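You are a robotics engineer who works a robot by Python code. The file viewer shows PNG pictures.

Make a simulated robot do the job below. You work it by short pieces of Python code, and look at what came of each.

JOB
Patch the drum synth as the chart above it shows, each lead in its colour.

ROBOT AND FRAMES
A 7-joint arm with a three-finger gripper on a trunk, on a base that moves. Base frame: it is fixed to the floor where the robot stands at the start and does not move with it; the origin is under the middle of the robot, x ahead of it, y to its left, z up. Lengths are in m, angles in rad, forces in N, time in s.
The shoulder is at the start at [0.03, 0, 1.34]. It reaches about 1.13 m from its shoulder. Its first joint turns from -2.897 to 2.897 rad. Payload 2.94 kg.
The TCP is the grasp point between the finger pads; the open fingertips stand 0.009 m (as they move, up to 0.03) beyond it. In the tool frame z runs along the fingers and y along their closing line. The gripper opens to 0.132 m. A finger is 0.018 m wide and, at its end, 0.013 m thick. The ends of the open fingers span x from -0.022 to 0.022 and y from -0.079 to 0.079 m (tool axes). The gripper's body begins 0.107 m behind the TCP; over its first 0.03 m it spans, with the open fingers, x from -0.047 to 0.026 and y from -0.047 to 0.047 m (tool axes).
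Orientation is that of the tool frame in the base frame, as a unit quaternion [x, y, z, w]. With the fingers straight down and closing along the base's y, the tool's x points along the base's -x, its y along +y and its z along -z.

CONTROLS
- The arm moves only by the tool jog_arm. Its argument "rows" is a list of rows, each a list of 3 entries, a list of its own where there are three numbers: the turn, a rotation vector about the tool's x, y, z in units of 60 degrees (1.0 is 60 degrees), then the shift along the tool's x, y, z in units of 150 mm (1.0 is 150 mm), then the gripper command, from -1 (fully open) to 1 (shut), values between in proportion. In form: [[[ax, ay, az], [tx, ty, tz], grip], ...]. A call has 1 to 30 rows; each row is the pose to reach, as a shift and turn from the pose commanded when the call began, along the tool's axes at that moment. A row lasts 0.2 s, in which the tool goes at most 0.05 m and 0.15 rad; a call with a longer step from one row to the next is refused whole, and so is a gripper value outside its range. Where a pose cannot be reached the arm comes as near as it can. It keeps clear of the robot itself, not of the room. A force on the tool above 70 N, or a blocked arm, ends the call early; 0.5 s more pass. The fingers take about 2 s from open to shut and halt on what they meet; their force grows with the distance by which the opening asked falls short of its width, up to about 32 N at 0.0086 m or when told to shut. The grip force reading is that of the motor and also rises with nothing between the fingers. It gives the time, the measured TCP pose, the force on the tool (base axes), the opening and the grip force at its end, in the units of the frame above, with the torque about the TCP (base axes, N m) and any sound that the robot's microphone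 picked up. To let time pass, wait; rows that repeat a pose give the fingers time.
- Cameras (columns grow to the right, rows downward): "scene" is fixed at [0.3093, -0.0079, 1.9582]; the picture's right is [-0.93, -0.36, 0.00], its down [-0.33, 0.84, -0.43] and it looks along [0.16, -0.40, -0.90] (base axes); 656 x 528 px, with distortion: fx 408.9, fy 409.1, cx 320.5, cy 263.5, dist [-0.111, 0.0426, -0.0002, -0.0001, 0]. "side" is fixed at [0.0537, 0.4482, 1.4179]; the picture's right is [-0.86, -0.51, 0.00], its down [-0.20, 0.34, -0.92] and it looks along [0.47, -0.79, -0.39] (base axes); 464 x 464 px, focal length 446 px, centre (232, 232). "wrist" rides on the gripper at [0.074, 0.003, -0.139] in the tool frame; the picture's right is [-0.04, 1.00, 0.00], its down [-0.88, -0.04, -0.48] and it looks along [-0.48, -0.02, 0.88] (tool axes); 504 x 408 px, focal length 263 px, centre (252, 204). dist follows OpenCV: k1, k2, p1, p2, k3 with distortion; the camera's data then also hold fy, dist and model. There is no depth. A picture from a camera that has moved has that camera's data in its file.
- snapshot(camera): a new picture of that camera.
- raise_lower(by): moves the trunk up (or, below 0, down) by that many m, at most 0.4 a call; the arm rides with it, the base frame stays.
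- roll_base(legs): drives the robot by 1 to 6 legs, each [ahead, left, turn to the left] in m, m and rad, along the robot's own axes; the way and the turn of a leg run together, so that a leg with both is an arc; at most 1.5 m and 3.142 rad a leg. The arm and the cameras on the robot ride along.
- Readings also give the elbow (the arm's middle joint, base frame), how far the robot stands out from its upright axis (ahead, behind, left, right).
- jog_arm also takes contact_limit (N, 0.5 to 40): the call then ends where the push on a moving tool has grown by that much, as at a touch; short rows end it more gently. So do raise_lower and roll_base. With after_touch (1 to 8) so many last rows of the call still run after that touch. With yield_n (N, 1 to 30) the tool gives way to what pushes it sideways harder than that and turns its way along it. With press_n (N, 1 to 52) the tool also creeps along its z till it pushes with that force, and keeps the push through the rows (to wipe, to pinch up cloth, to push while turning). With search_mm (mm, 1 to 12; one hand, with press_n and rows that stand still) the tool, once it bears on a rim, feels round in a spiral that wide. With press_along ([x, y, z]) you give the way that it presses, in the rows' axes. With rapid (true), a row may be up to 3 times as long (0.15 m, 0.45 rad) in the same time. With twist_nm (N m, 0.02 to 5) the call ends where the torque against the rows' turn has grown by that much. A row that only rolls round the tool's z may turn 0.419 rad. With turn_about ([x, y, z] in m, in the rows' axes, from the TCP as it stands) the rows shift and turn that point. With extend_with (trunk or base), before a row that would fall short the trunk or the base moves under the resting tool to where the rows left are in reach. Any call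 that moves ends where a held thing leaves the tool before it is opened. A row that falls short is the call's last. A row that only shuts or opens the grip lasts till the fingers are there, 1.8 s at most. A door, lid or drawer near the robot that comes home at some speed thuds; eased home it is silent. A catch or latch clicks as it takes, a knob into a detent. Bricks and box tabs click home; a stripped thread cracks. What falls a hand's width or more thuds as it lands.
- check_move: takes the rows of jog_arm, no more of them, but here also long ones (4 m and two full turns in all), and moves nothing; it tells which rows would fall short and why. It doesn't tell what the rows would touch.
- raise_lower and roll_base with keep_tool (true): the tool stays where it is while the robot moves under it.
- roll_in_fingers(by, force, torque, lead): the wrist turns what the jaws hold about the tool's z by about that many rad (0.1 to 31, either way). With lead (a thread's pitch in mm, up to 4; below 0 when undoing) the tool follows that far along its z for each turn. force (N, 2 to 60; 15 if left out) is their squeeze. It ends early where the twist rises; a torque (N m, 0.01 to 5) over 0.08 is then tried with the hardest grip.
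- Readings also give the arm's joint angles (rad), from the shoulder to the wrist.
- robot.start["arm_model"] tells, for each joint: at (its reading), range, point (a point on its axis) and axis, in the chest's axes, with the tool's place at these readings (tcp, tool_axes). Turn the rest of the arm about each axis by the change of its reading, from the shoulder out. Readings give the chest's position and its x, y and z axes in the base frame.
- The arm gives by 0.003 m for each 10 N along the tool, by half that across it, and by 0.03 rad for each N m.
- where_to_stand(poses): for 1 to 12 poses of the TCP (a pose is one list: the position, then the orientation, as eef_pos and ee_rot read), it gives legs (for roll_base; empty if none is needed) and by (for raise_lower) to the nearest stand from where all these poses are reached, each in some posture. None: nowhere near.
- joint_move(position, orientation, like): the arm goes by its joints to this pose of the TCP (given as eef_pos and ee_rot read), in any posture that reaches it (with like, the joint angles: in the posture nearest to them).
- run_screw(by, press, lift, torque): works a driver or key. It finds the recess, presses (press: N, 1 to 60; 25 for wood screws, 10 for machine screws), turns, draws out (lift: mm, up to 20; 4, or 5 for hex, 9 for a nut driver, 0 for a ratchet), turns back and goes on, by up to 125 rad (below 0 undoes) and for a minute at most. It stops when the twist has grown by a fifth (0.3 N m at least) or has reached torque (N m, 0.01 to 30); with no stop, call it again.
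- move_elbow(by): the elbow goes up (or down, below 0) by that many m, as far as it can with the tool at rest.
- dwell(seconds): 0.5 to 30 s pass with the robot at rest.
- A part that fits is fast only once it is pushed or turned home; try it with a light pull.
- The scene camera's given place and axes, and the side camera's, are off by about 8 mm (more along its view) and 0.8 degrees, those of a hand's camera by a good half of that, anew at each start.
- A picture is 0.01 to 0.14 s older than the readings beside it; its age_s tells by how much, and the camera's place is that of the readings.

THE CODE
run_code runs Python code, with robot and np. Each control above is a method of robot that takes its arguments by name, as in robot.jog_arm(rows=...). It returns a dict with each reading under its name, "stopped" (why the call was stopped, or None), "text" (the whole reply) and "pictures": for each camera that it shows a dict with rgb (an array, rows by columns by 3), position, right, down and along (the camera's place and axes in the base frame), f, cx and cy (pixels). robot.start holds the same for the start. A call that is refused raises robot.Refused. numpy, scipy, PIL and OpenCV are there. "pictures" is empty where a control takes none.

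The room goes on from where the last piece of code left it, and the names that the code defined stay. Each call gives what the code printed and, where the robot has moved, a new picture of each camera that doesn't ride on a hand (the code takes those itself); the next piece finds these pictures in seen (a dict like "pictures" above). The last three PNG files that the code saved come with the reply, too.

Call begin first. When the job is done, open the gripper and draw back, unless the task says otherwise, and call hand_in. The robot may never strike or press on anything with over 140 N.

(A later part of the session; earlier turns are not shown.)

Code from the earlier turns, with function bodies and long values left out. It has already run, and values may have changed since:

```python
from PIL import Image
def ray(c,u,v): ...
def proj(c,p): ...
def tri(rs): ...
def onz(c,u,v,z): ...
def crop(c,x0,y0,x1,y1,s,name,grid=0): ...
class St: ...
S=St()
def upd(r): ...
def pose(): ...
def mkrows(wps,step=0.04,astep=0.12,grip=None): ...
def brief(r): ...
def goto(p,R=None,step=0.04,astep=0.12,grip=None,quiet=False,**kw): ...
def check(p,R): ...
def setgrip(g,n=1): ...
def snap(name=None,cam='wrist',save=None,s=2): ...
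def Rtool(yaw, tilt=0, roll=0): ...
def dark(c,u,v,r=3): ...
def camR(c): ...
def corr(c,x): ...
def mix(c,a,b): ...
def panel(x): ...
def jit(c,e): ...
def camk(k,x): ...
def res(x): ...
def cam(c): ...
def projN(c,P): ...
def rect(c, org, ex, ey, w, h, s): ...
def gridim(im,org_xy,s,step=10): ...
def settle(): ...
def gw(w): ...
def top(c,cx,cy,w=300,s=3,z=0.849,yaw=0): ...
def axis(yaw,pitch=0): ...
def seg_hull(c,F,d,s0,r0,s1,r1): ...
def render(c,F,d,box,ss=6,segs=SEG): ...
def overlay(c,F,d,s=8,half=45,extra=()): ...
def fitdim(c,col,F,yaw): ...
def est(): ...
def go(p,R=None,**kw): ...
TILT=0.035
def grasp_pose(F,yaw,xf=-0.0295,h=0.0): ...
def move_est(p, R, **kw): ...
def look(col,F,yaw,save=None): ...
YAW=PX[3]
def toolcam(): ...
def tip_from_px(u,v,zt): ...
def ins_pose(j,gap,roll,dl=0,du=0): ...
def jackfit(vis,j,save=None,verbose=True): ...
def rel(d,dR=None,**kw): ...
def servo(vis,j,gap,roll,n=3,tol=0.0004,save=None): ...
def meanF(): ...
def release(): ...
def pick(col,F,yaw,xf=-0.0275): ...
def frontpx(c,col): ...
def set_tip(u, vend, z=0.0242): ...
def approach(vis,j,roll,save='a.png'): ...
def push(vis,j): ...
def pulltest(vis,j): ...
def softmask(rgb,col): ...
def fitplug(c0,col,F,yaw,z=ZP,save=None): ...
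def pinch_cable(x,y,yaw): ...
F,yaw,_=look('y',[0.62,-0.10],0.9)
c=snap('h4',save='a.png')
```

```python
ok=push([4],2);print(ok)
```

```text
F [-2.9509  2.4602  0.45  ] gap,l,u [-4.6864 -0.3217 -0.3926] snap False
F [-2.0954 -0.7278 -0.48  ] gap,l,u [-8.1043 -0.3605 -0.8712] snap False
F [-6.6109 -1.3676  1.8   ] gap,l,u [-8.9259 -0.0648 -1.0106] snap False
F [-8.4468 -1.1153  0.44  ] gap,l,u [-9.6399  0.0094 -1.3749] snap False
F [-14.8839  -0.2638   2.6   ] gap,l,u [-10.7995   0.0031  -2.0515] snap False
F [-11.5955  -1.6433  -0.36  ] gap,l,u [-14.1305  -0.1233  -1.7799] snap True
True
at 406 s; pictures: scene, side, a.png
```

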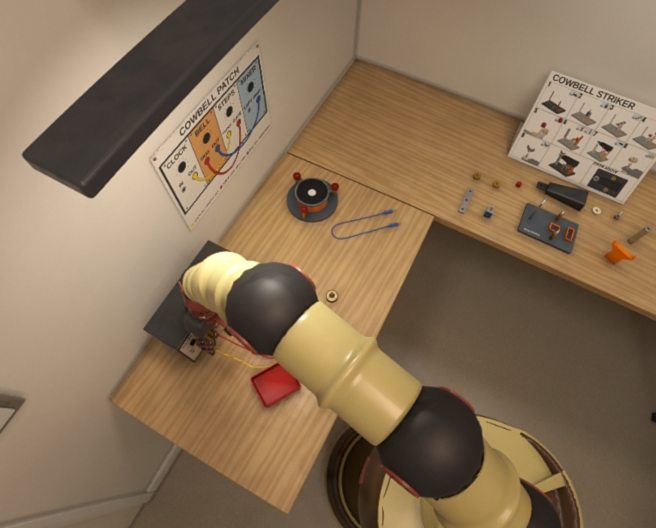

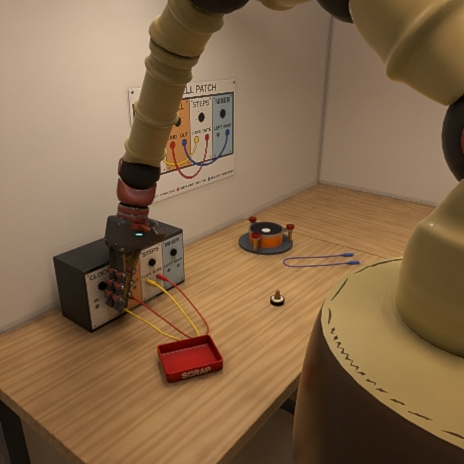

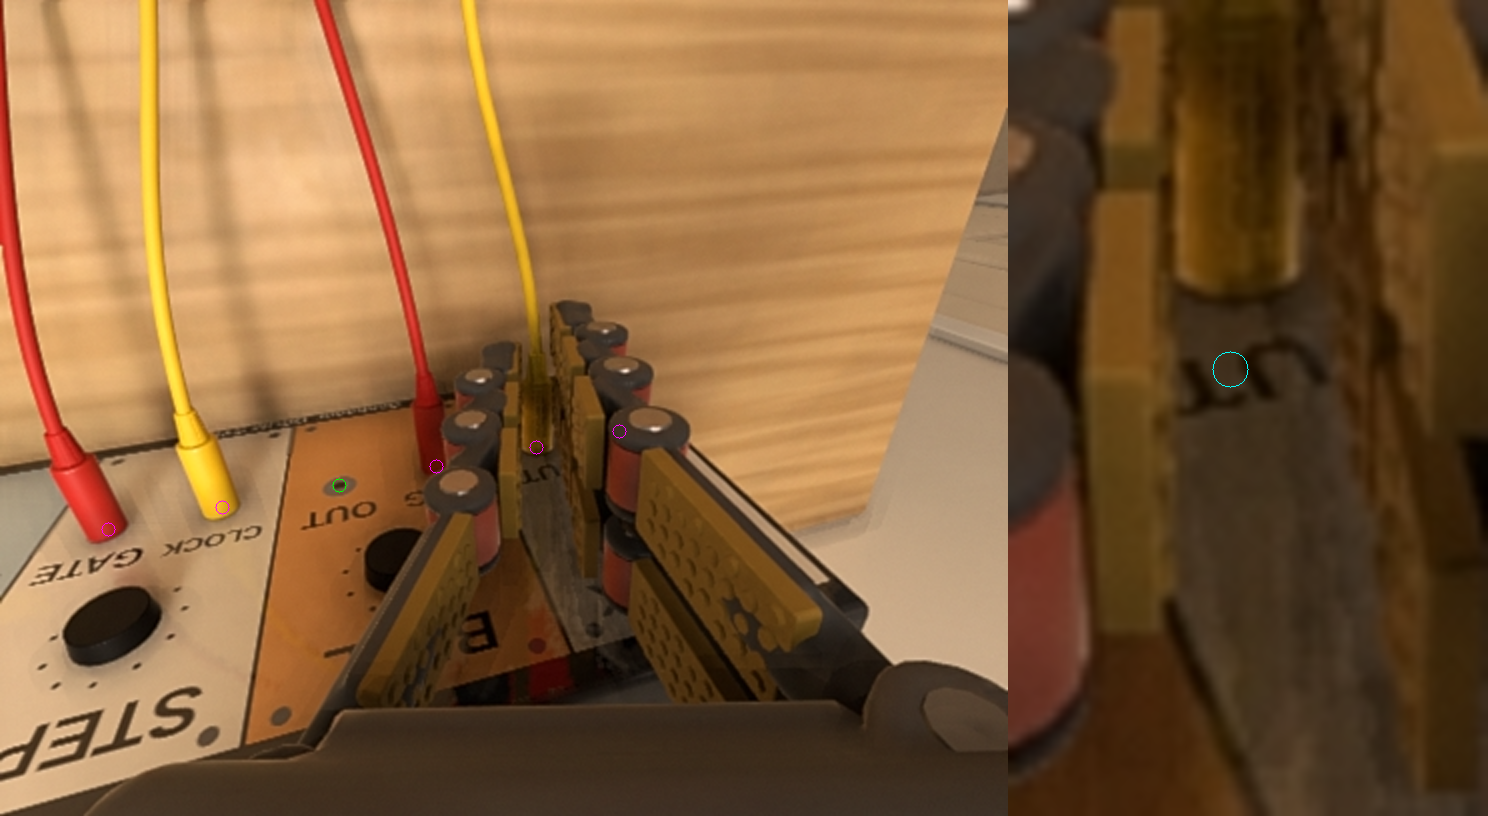

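```python
g=pulltest([4],2)
release()
snap(save='c.png')
go([0.58,-0.2,1.05],Rtool(YAW,TILT),grip=gw(0.021))
go([0.48,-0.50,1.05],Rtool(-1.2,TILT))
go([0.44,-0.66,1.05],Rtool(-2.3,TILT))
c=snap('b0',save='a.png');print(S.last['joint angles'])
Image.fromarray(top(c,0.46,-0.66,w=400,s=2.5,z=0.849)).save('b.png')
```

```text
pull F [-9.3127 -1.0431  0.65  ] gap -14.39
pull F [-4.3816  0.6168 -2.11  ] gap -14.36
pull F [-2.4042  0.3621 -1.51  ] gap -14.31
pull F [-2.6775 -0.3476 -2.95  ] gap -14.32
pull F [ 2.8584  0.5922 -2.75  ] gap -14.65
t 418.4 pos [ 0.6707 -0.1399  0.9204] F [-0.6, -0.7, 0.0] T [0.03, 0.0, 0.01] w 0.0176 ff 0.0 stop None
   > mean force: [0.8, 0.3, -0.38]
   > joints allow a turn about the tool's z of: [3.491, -2.443]
[1.0, 0.944, 0.237, 1.0, -0.045, 0.946, 1.323]
at 430 s; pictures: scene, side, c.png, a.png, b.png
```

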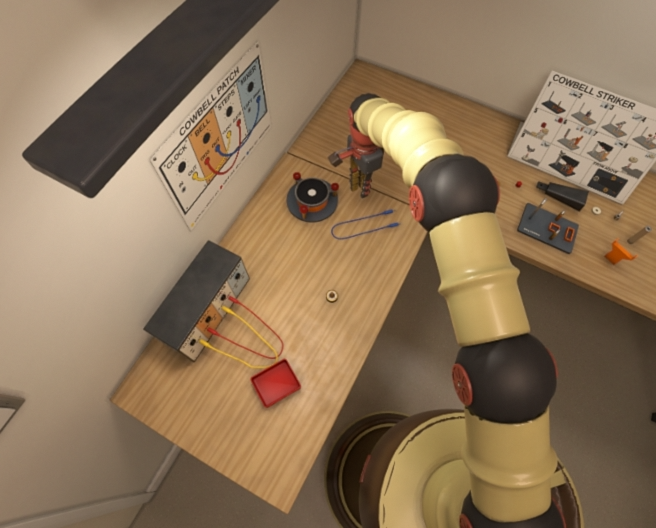

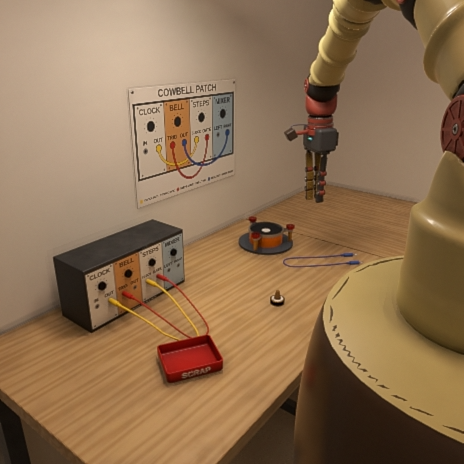

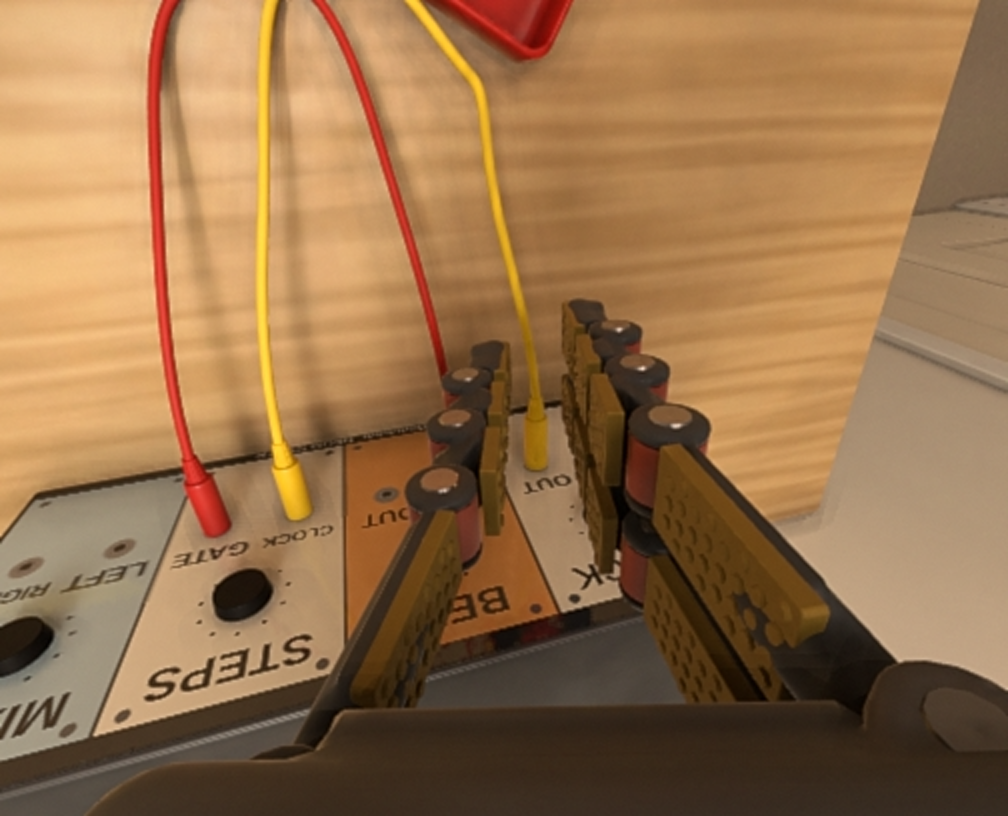

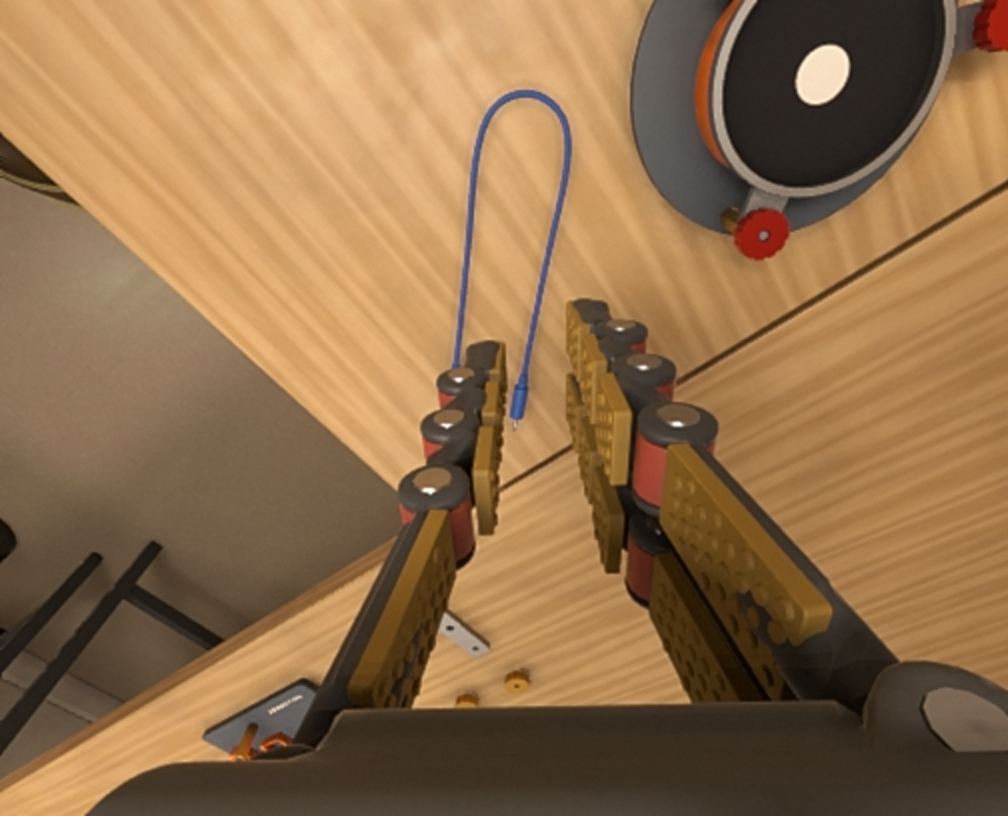

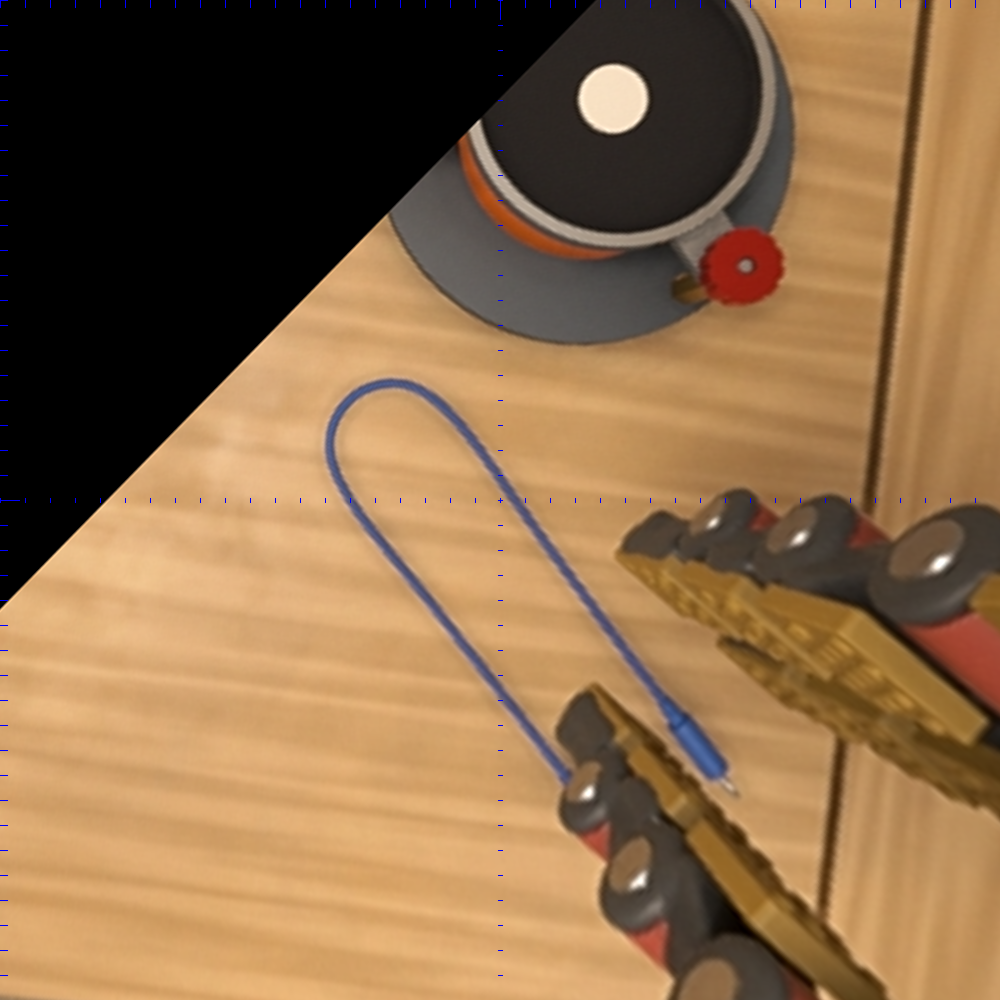

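```python
go([0.378,-0.728,0.93],Rtool(-2.48,TILT))
F,yaw,_=look('b',[0.351,-0.747],-2.48)
pick('b',F,yaw,xf=-0.0275)
c=snap('h5',save='a.png');crop(c,225,170,315,280,8,'c.png');print(frontpx(c,'b'))
```

```text
plug [ 0.3515 -0.7468  0.849 ] -2.496 in tool [-28.8171  -4.7419  83.1116] dir [-0.9993 -0.0191  0.0332] tcp [ 0.3792 -0.7309  0.9311]
plug [ 0.3519 -0.7462  0.849 ] -2.497 in tool [-27.8614   2.4744  41.735 ] dir [-0.9995 -0.0019  0.0329] tcp [ 0.3738 -0.7267  0.8898]
plug [ 0.3527 -0.7467  0.849 ] -2.498 in tool [-27.1756   0.8932  25.6452] dir [-0.9993  0.0026  0.0378] tcp [ 0.3747 -0.7291  0.8736]
t 436.9 pos [ 0.3741 -0.73    0.8685] F [0.4, -0.4, 1.5] T [-0.03, -0.08, 0.0] w 0.0205 ff 0.0 stop stopped in row 6: the force on the tool changed by as much as was asked; the commanded pose now lies on the row's line, as far along as the tool got
   > joints allow a turn about the tool's z of: [1.571, -4.363]
   > stopped in row 6: the force on the tool changed by as much as was asked; the commanded pose now lies on the row's line, as far along as the tool got
plug [ 0.3525 -0.746   0.849 ] -2.498 in tool [-26.5923   0.4786  21.0583] dir [-0.9994  0.004   0.0353] tcp [ 0.3741 -0.7293  0.8691]
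t 438.9 pos [ 0.3738 -0.7295  0.8683] F [0.2, 0.0, 0.1] T [-0.03, -0.02, -0.01] w 0.0108 ff 32.3 stop None
   > mean force: [-0.11, -0.06, 0.69]
   > joints allow a turn about the tool's z of: [1.571, -4.363]
t 439.4 pos [ 0.3736 -0.728   0.8703] F [0.0, 0.6, -0.8] T [-0.04, 0.02, 0.01] w 0.0108 ff 32.0 stop None
   > mean force: [-0.01, -0.04, -0.45]
   > joints allow a turn about the tool's z of: [1.571, -4.363]
t 441.2 pos [ 0.3714 -0.7269  0.8987] F [0.1, -0.3, 0.3] T [0.01, -0.01, 0.0] w 0.0108 ff 32.1 stop None
   > mean force: [-0.1, -0.04, -0.15]
(np.float64(267.37384014632), np.float64(222.94240194559097))
at 441 s; pictures: scene, side, b.png, a.png, c.png
```

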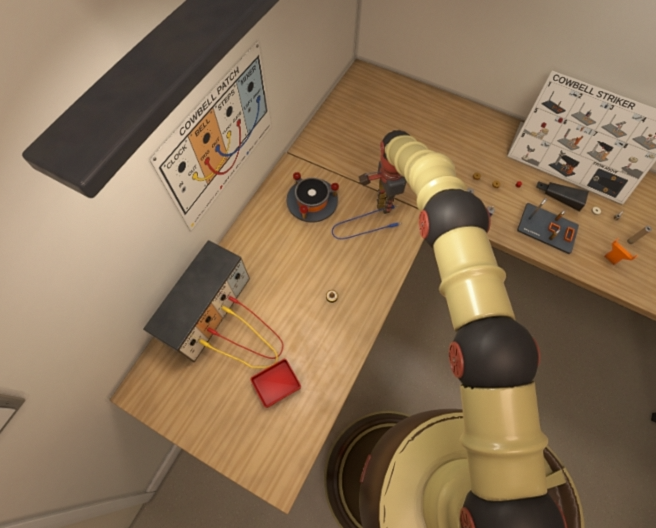

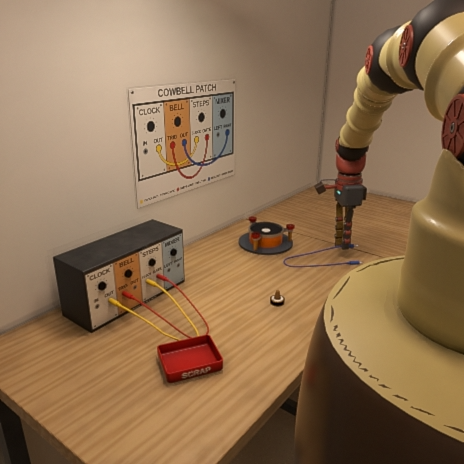

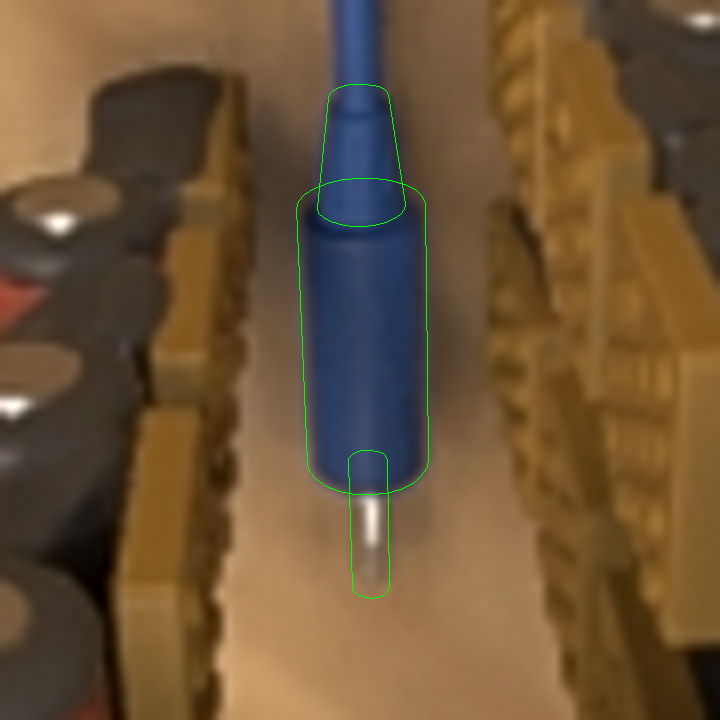

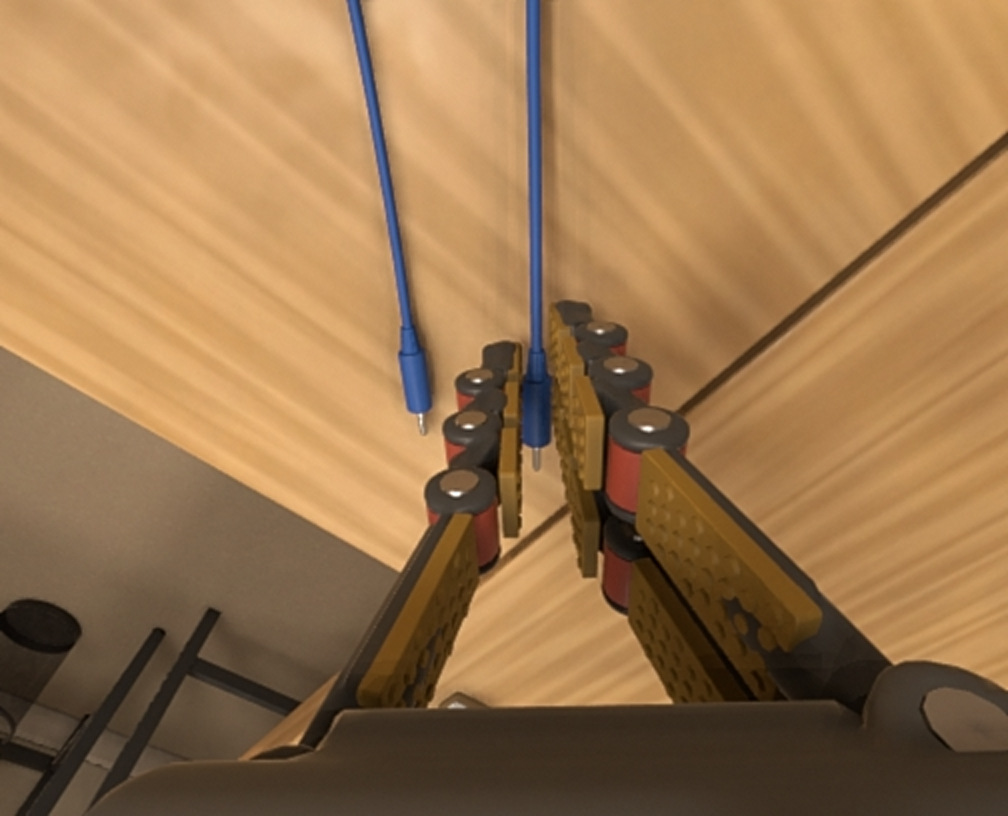

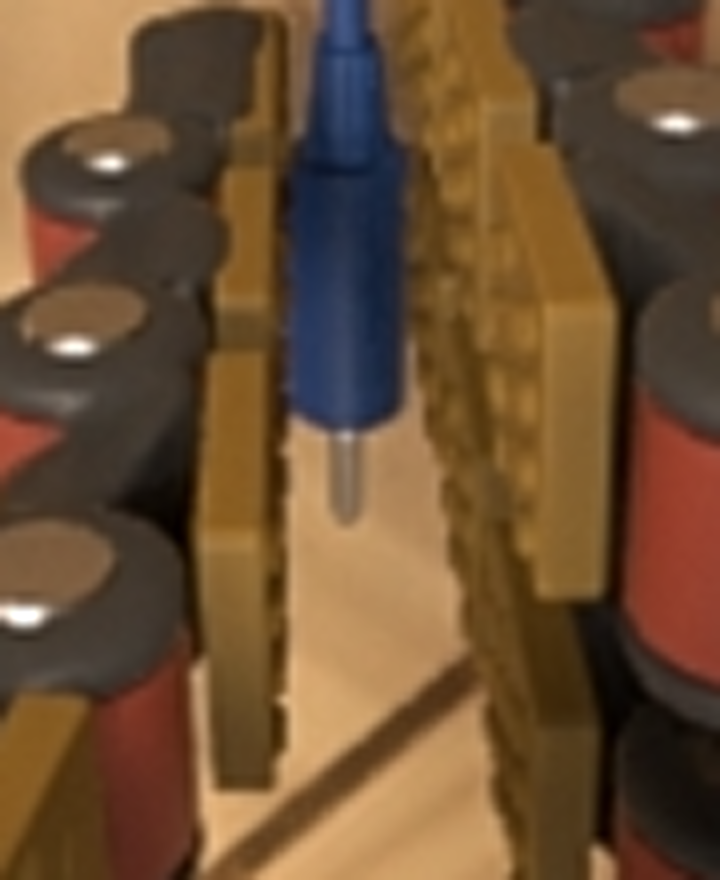

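```python
set_tip(267.75,235.5)
go([0.41,-0.71,0.97],Rtool(-2.3,TILT),step=0.012,astep=0.06)
go([0.48,-0.67,1.04],Rtool(-1.5,TILT),step=0.012,astep=0.06)
sd=snap(cam='side');crop(sd,200,140,400,340,4,'a.png')
sc=snap(cam='scene');crop(sc,250,140,450,340,4,'b.png')
go([0.54,-0.57,1.05],Rtool(-0.4,TILT),step=0.012,astep=0.06)
sd=snap(cam='side');crop(sd,200,140,400,340,4,'c.png')
```

```text
tip [-42.9573   0.5413  24.2   ]
at 452 s; pictures: scene, side, a.png, b.png, c.png
```

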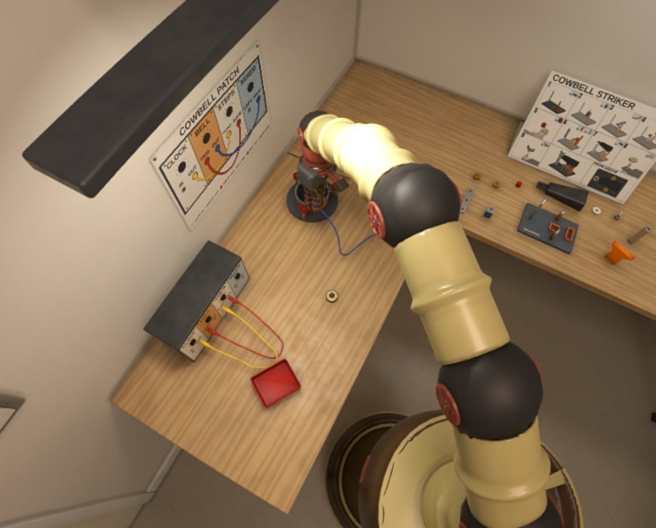

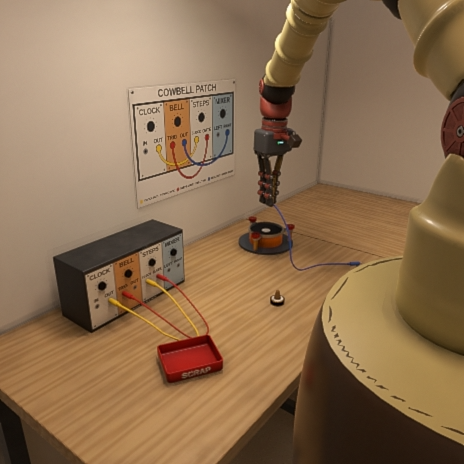

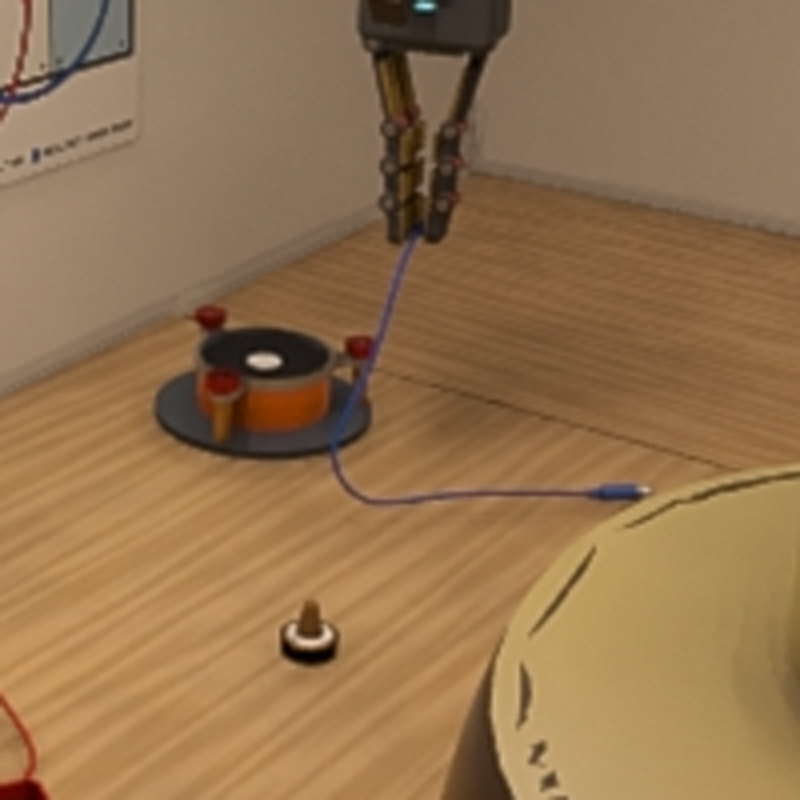

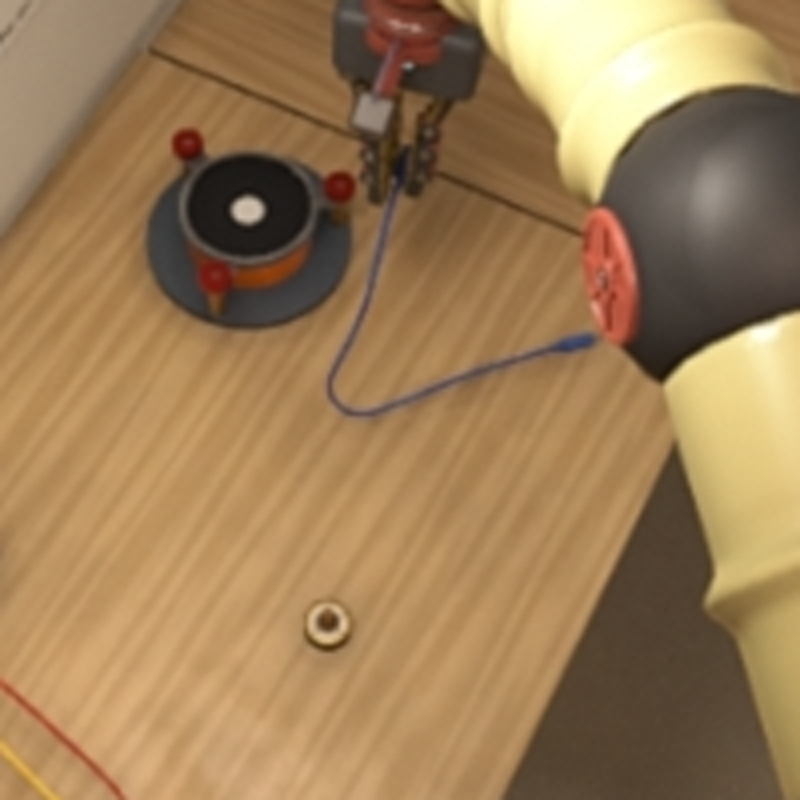

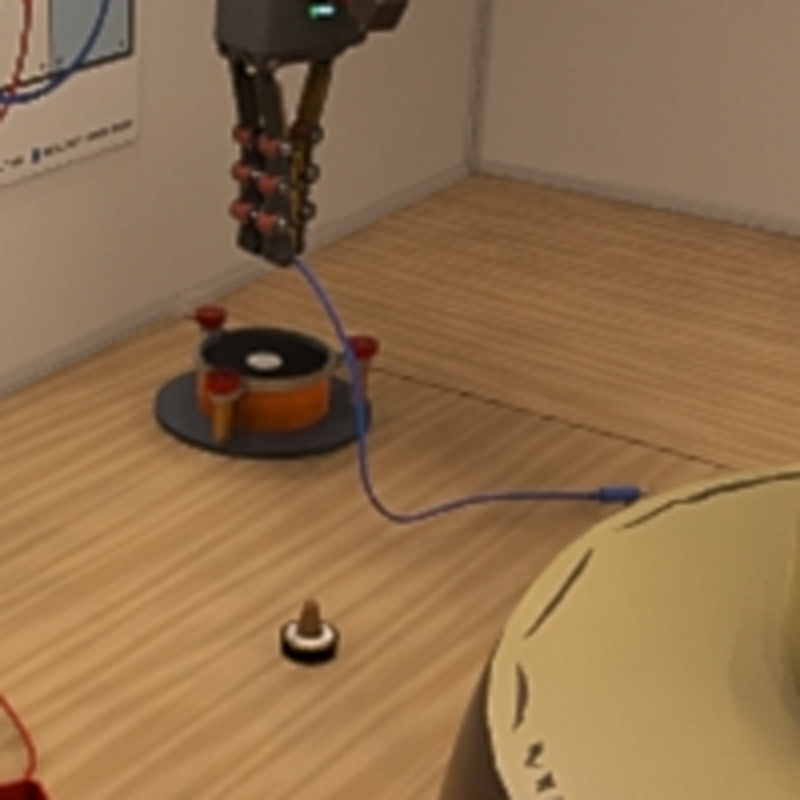

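```python
go([0.62,-0.50,1.06],Rtool(0.2,TILT),step=0.012,astep=0.06)
go([0.625,-0.40,1.06],Rtool(0.5,TILT),step=0.012,astep=0.06)
sd=snap(cam='side');crop(sd,160,160,380,360,4,'a.png')
go([0.615,-0.27,1.02],Rtool(0.4,TILT),step=0.01,astep=0.06,contact_limit=4)
sd=snap(cam='side');crop(sd,120,160,340,360,4,'b.png')
snap(save='c.png');print(S.last['joint angles'])
```

```text
[0.447, 0.625, 0.473, 1.391, 0.04, 0.62, -0.88]
at 468 s; pictures: scene, side, a.png, b.png, c.png
```

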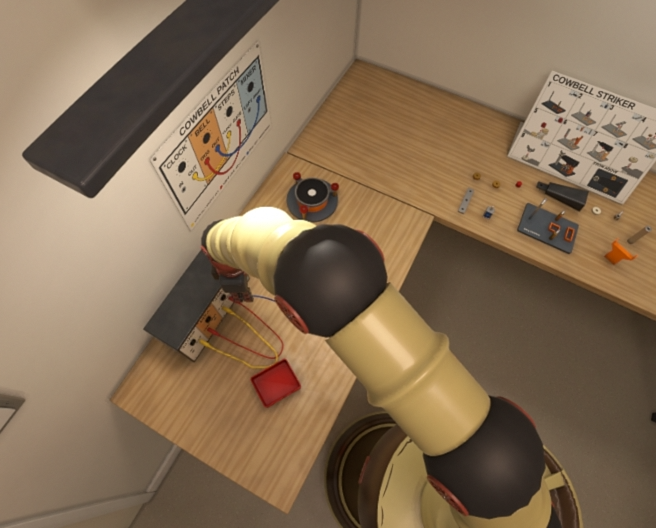

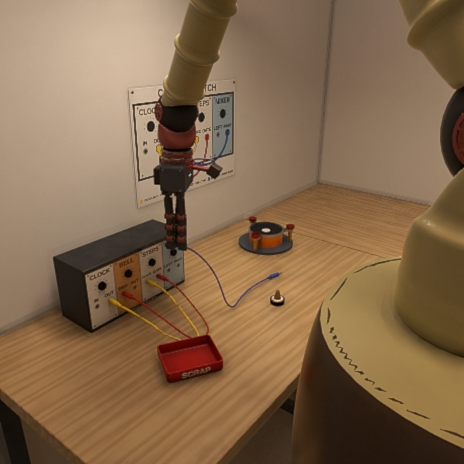

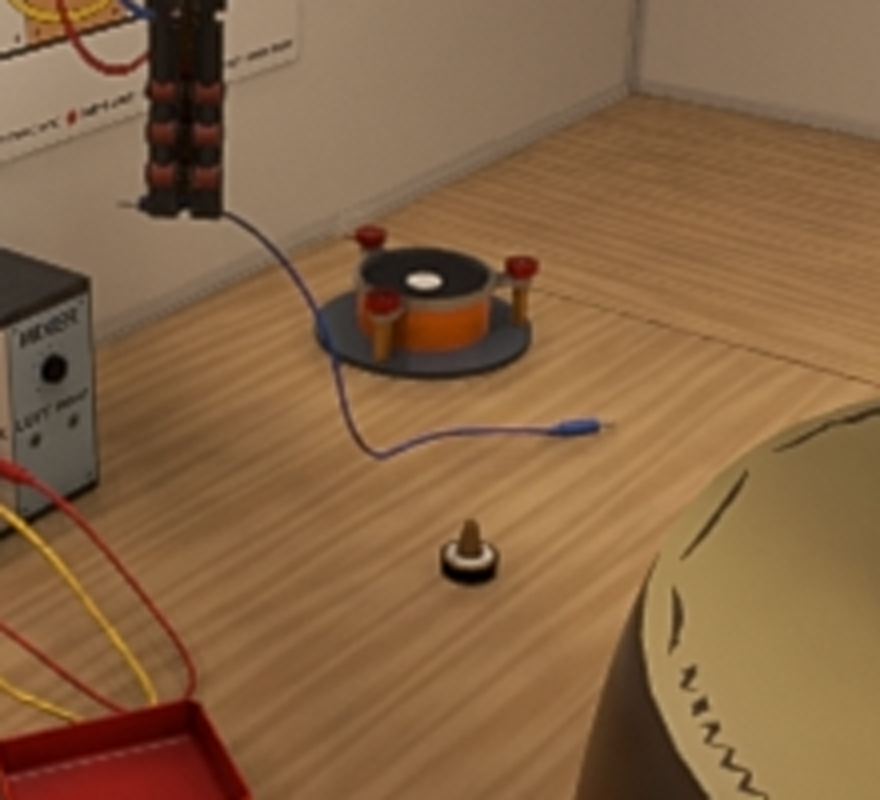

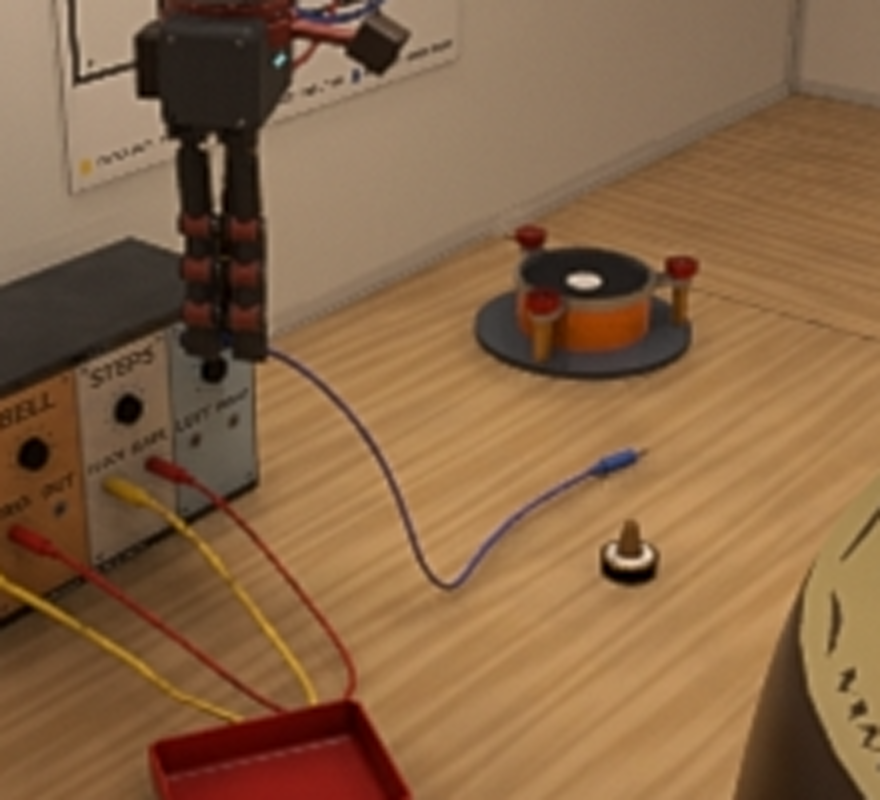

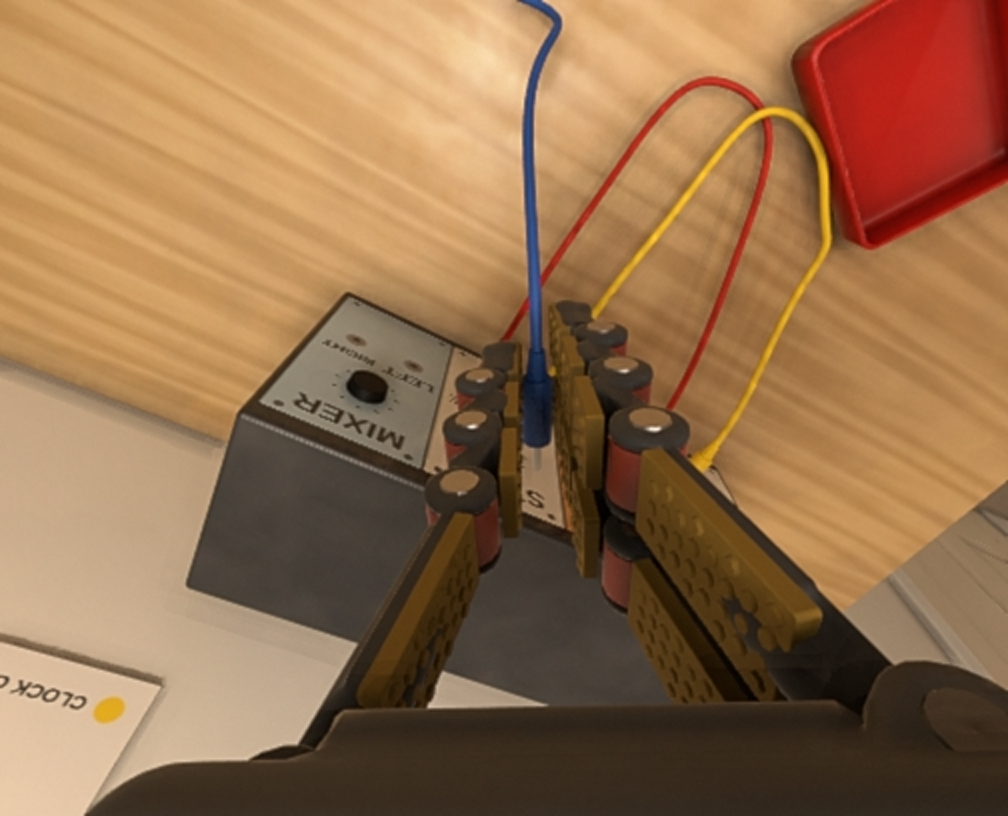

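```python
p,R=ins_pose(4,0.022,0.30)
go([0.625,-0.205,0.985],Rtool(0.1,TILT),step=0.01,astep=0.06,contact_limit=4)
go(p+[0,0,0.025],R,step=0.008,astep=0.06,contact_limit=4)
snap(save='b.png')
move_est(p,R,step=0.005,contact_limit=4);brief(S.last)
jackfit([1,4,7,8],4,save='a.png')
sd=snap(cam='side');crop(sd,100,200,320,380,4,'c.png')
```

```text
t 478.3 pos [ 0.6274 -0.2062  0.9171] F [-0.1, -0.5, 0.6] T [0.02, 0.01, 0.0] w 0.0108 ff 31.7 stop None
   > mean force: [-0.26, -0.26, -0.24]
gap,left,up mm [23.9049 -0.2336 -2.7836] dir l,u [-0.0035 -0.0063] cost 0.1 corr [-0.4031 -0.0697 -0.2349]
at 478 s; pictures: scene, side, b.png, a.png, c.png
```

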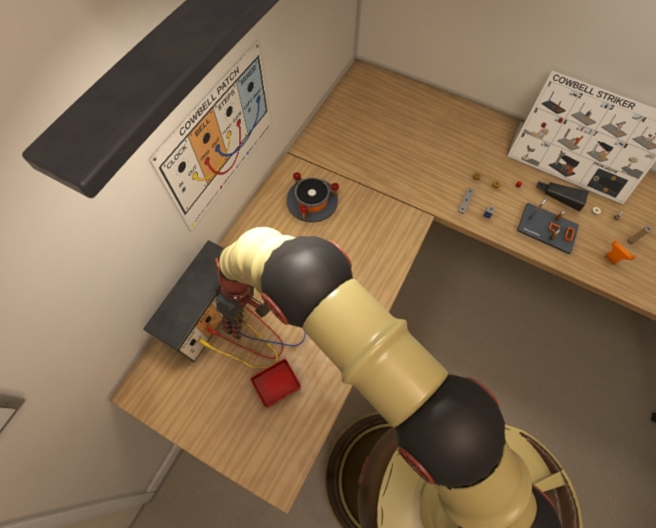

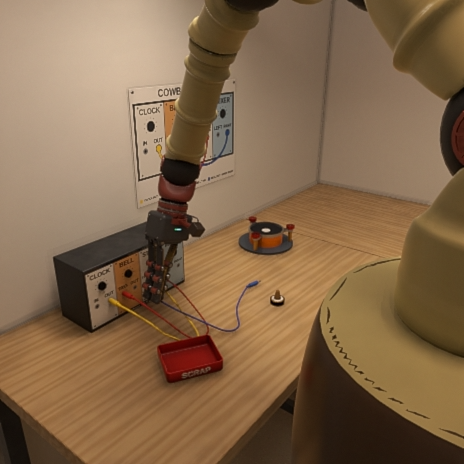

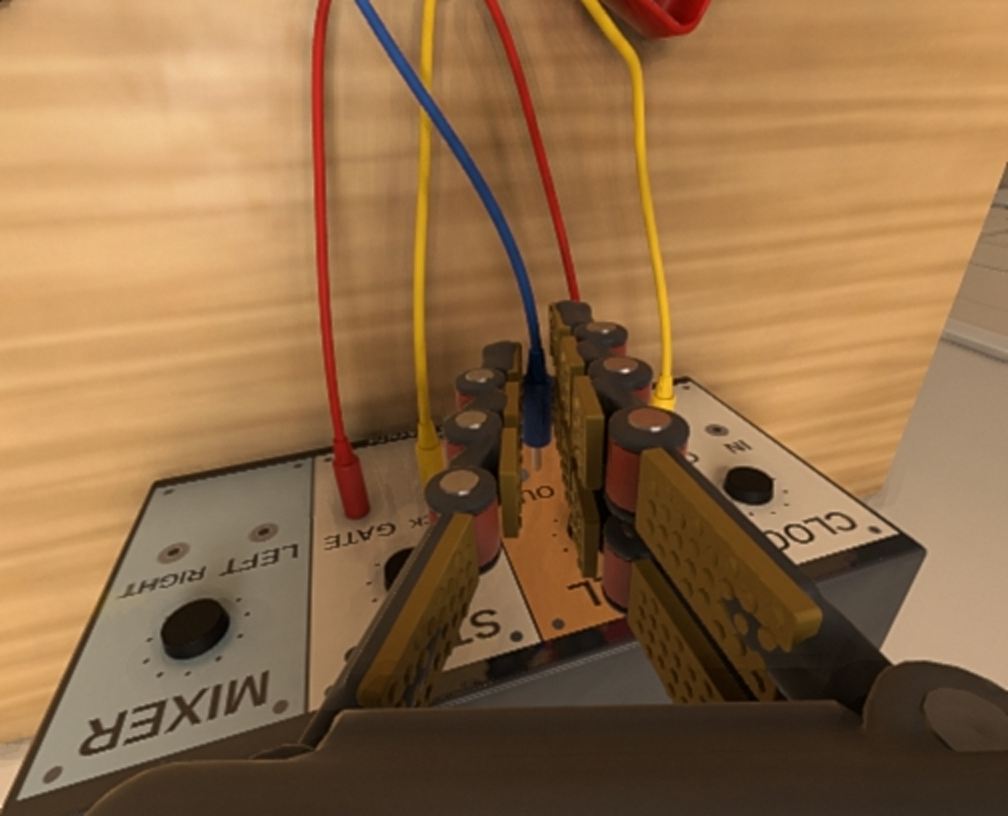

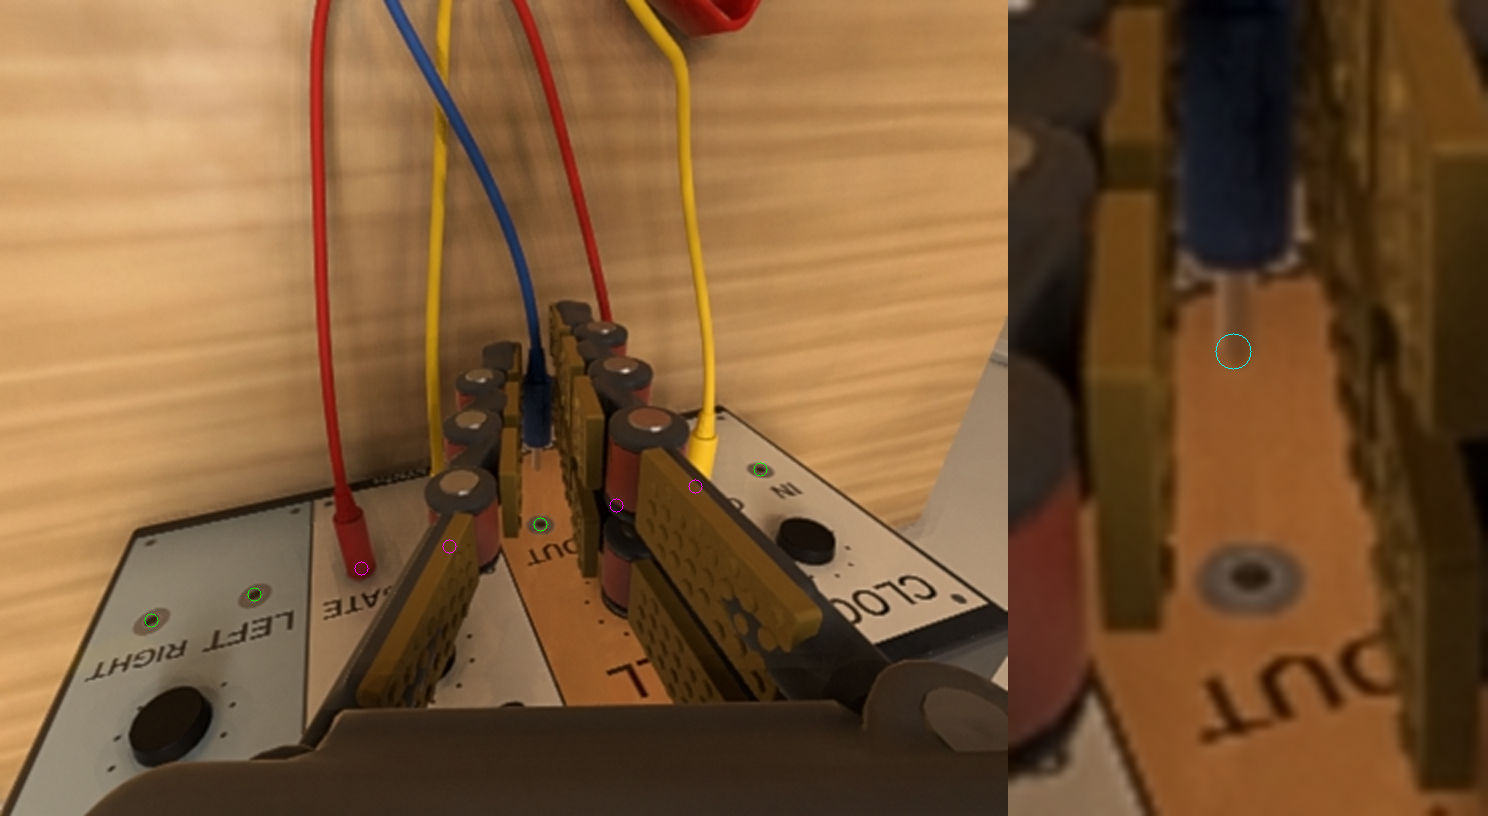

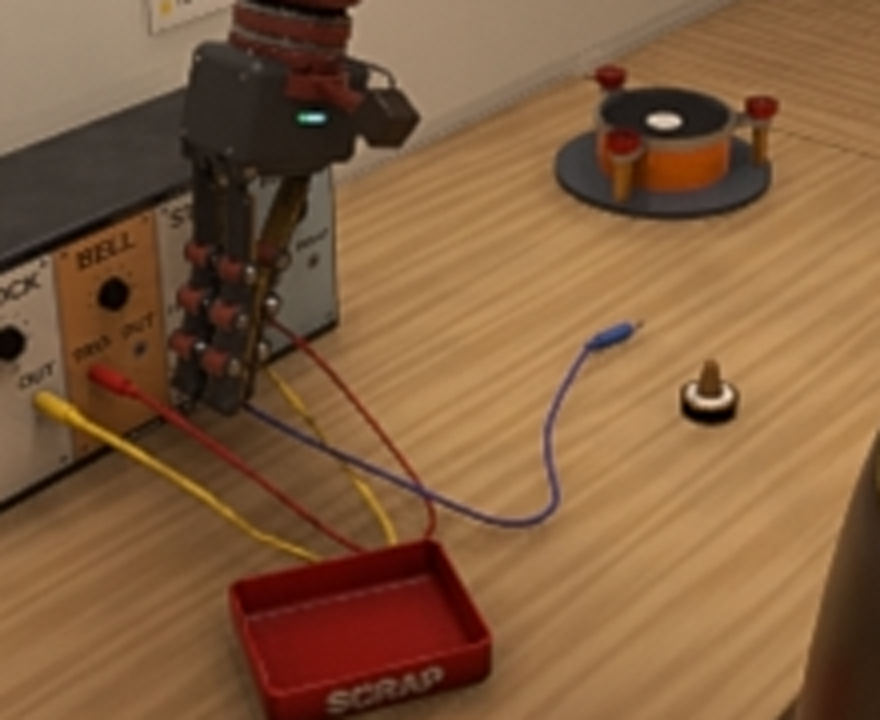

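```python
o=approach([1,4,7,8],4,0.30)
```

```text
gap,left,up mm [23.919  -0.2105 -2.7467] dir l,u [-0.0038 -0.0063] cost 0.1 corr [-0.4145 -0.0289 -0.1976]
gap,left,up mm [ 4.818  -0.0556  2.1021] dir l,u [-0.0053 -0.0072] cost 0.6 corr [-1.2191  0.1527 -0.8964]
gap,left,up mm [ 4.9002  0.0288 -0.4991] dir l,u [0.0058 0.0004] cost 0.4 corr [-0.3125  0.1982 -0.528 ]
t 483.7 pos [ 0.6536 -0.2083  0.9196] F [-1.4, -2.0, -0.5] T [-0.06, 0.07, -0.05] w 0.0108 ff 32.0 stop stopped in row 10: the force on the tool changed by as much as was asked; the commanded pose now lies on the row's line, as far along as the tool got
   > joints allow a turn about the tool's z of: [3.665, -2.269]
   > stopped in row 10: the force on the tool changed by as much as was asked; the commanded pose now lies on the row's line, as far along as the tool got
F [-1.3532 -2.3779  0.47  ]
gap,left,up mm [-1.9792  0.5068 -0.3221] dir l,u [0.0007 0.0012] cost 0.3 corr [-0.4855 -0.544  -0.5999]
at 485 s; pictures: scene, side, b.png, a.png
```

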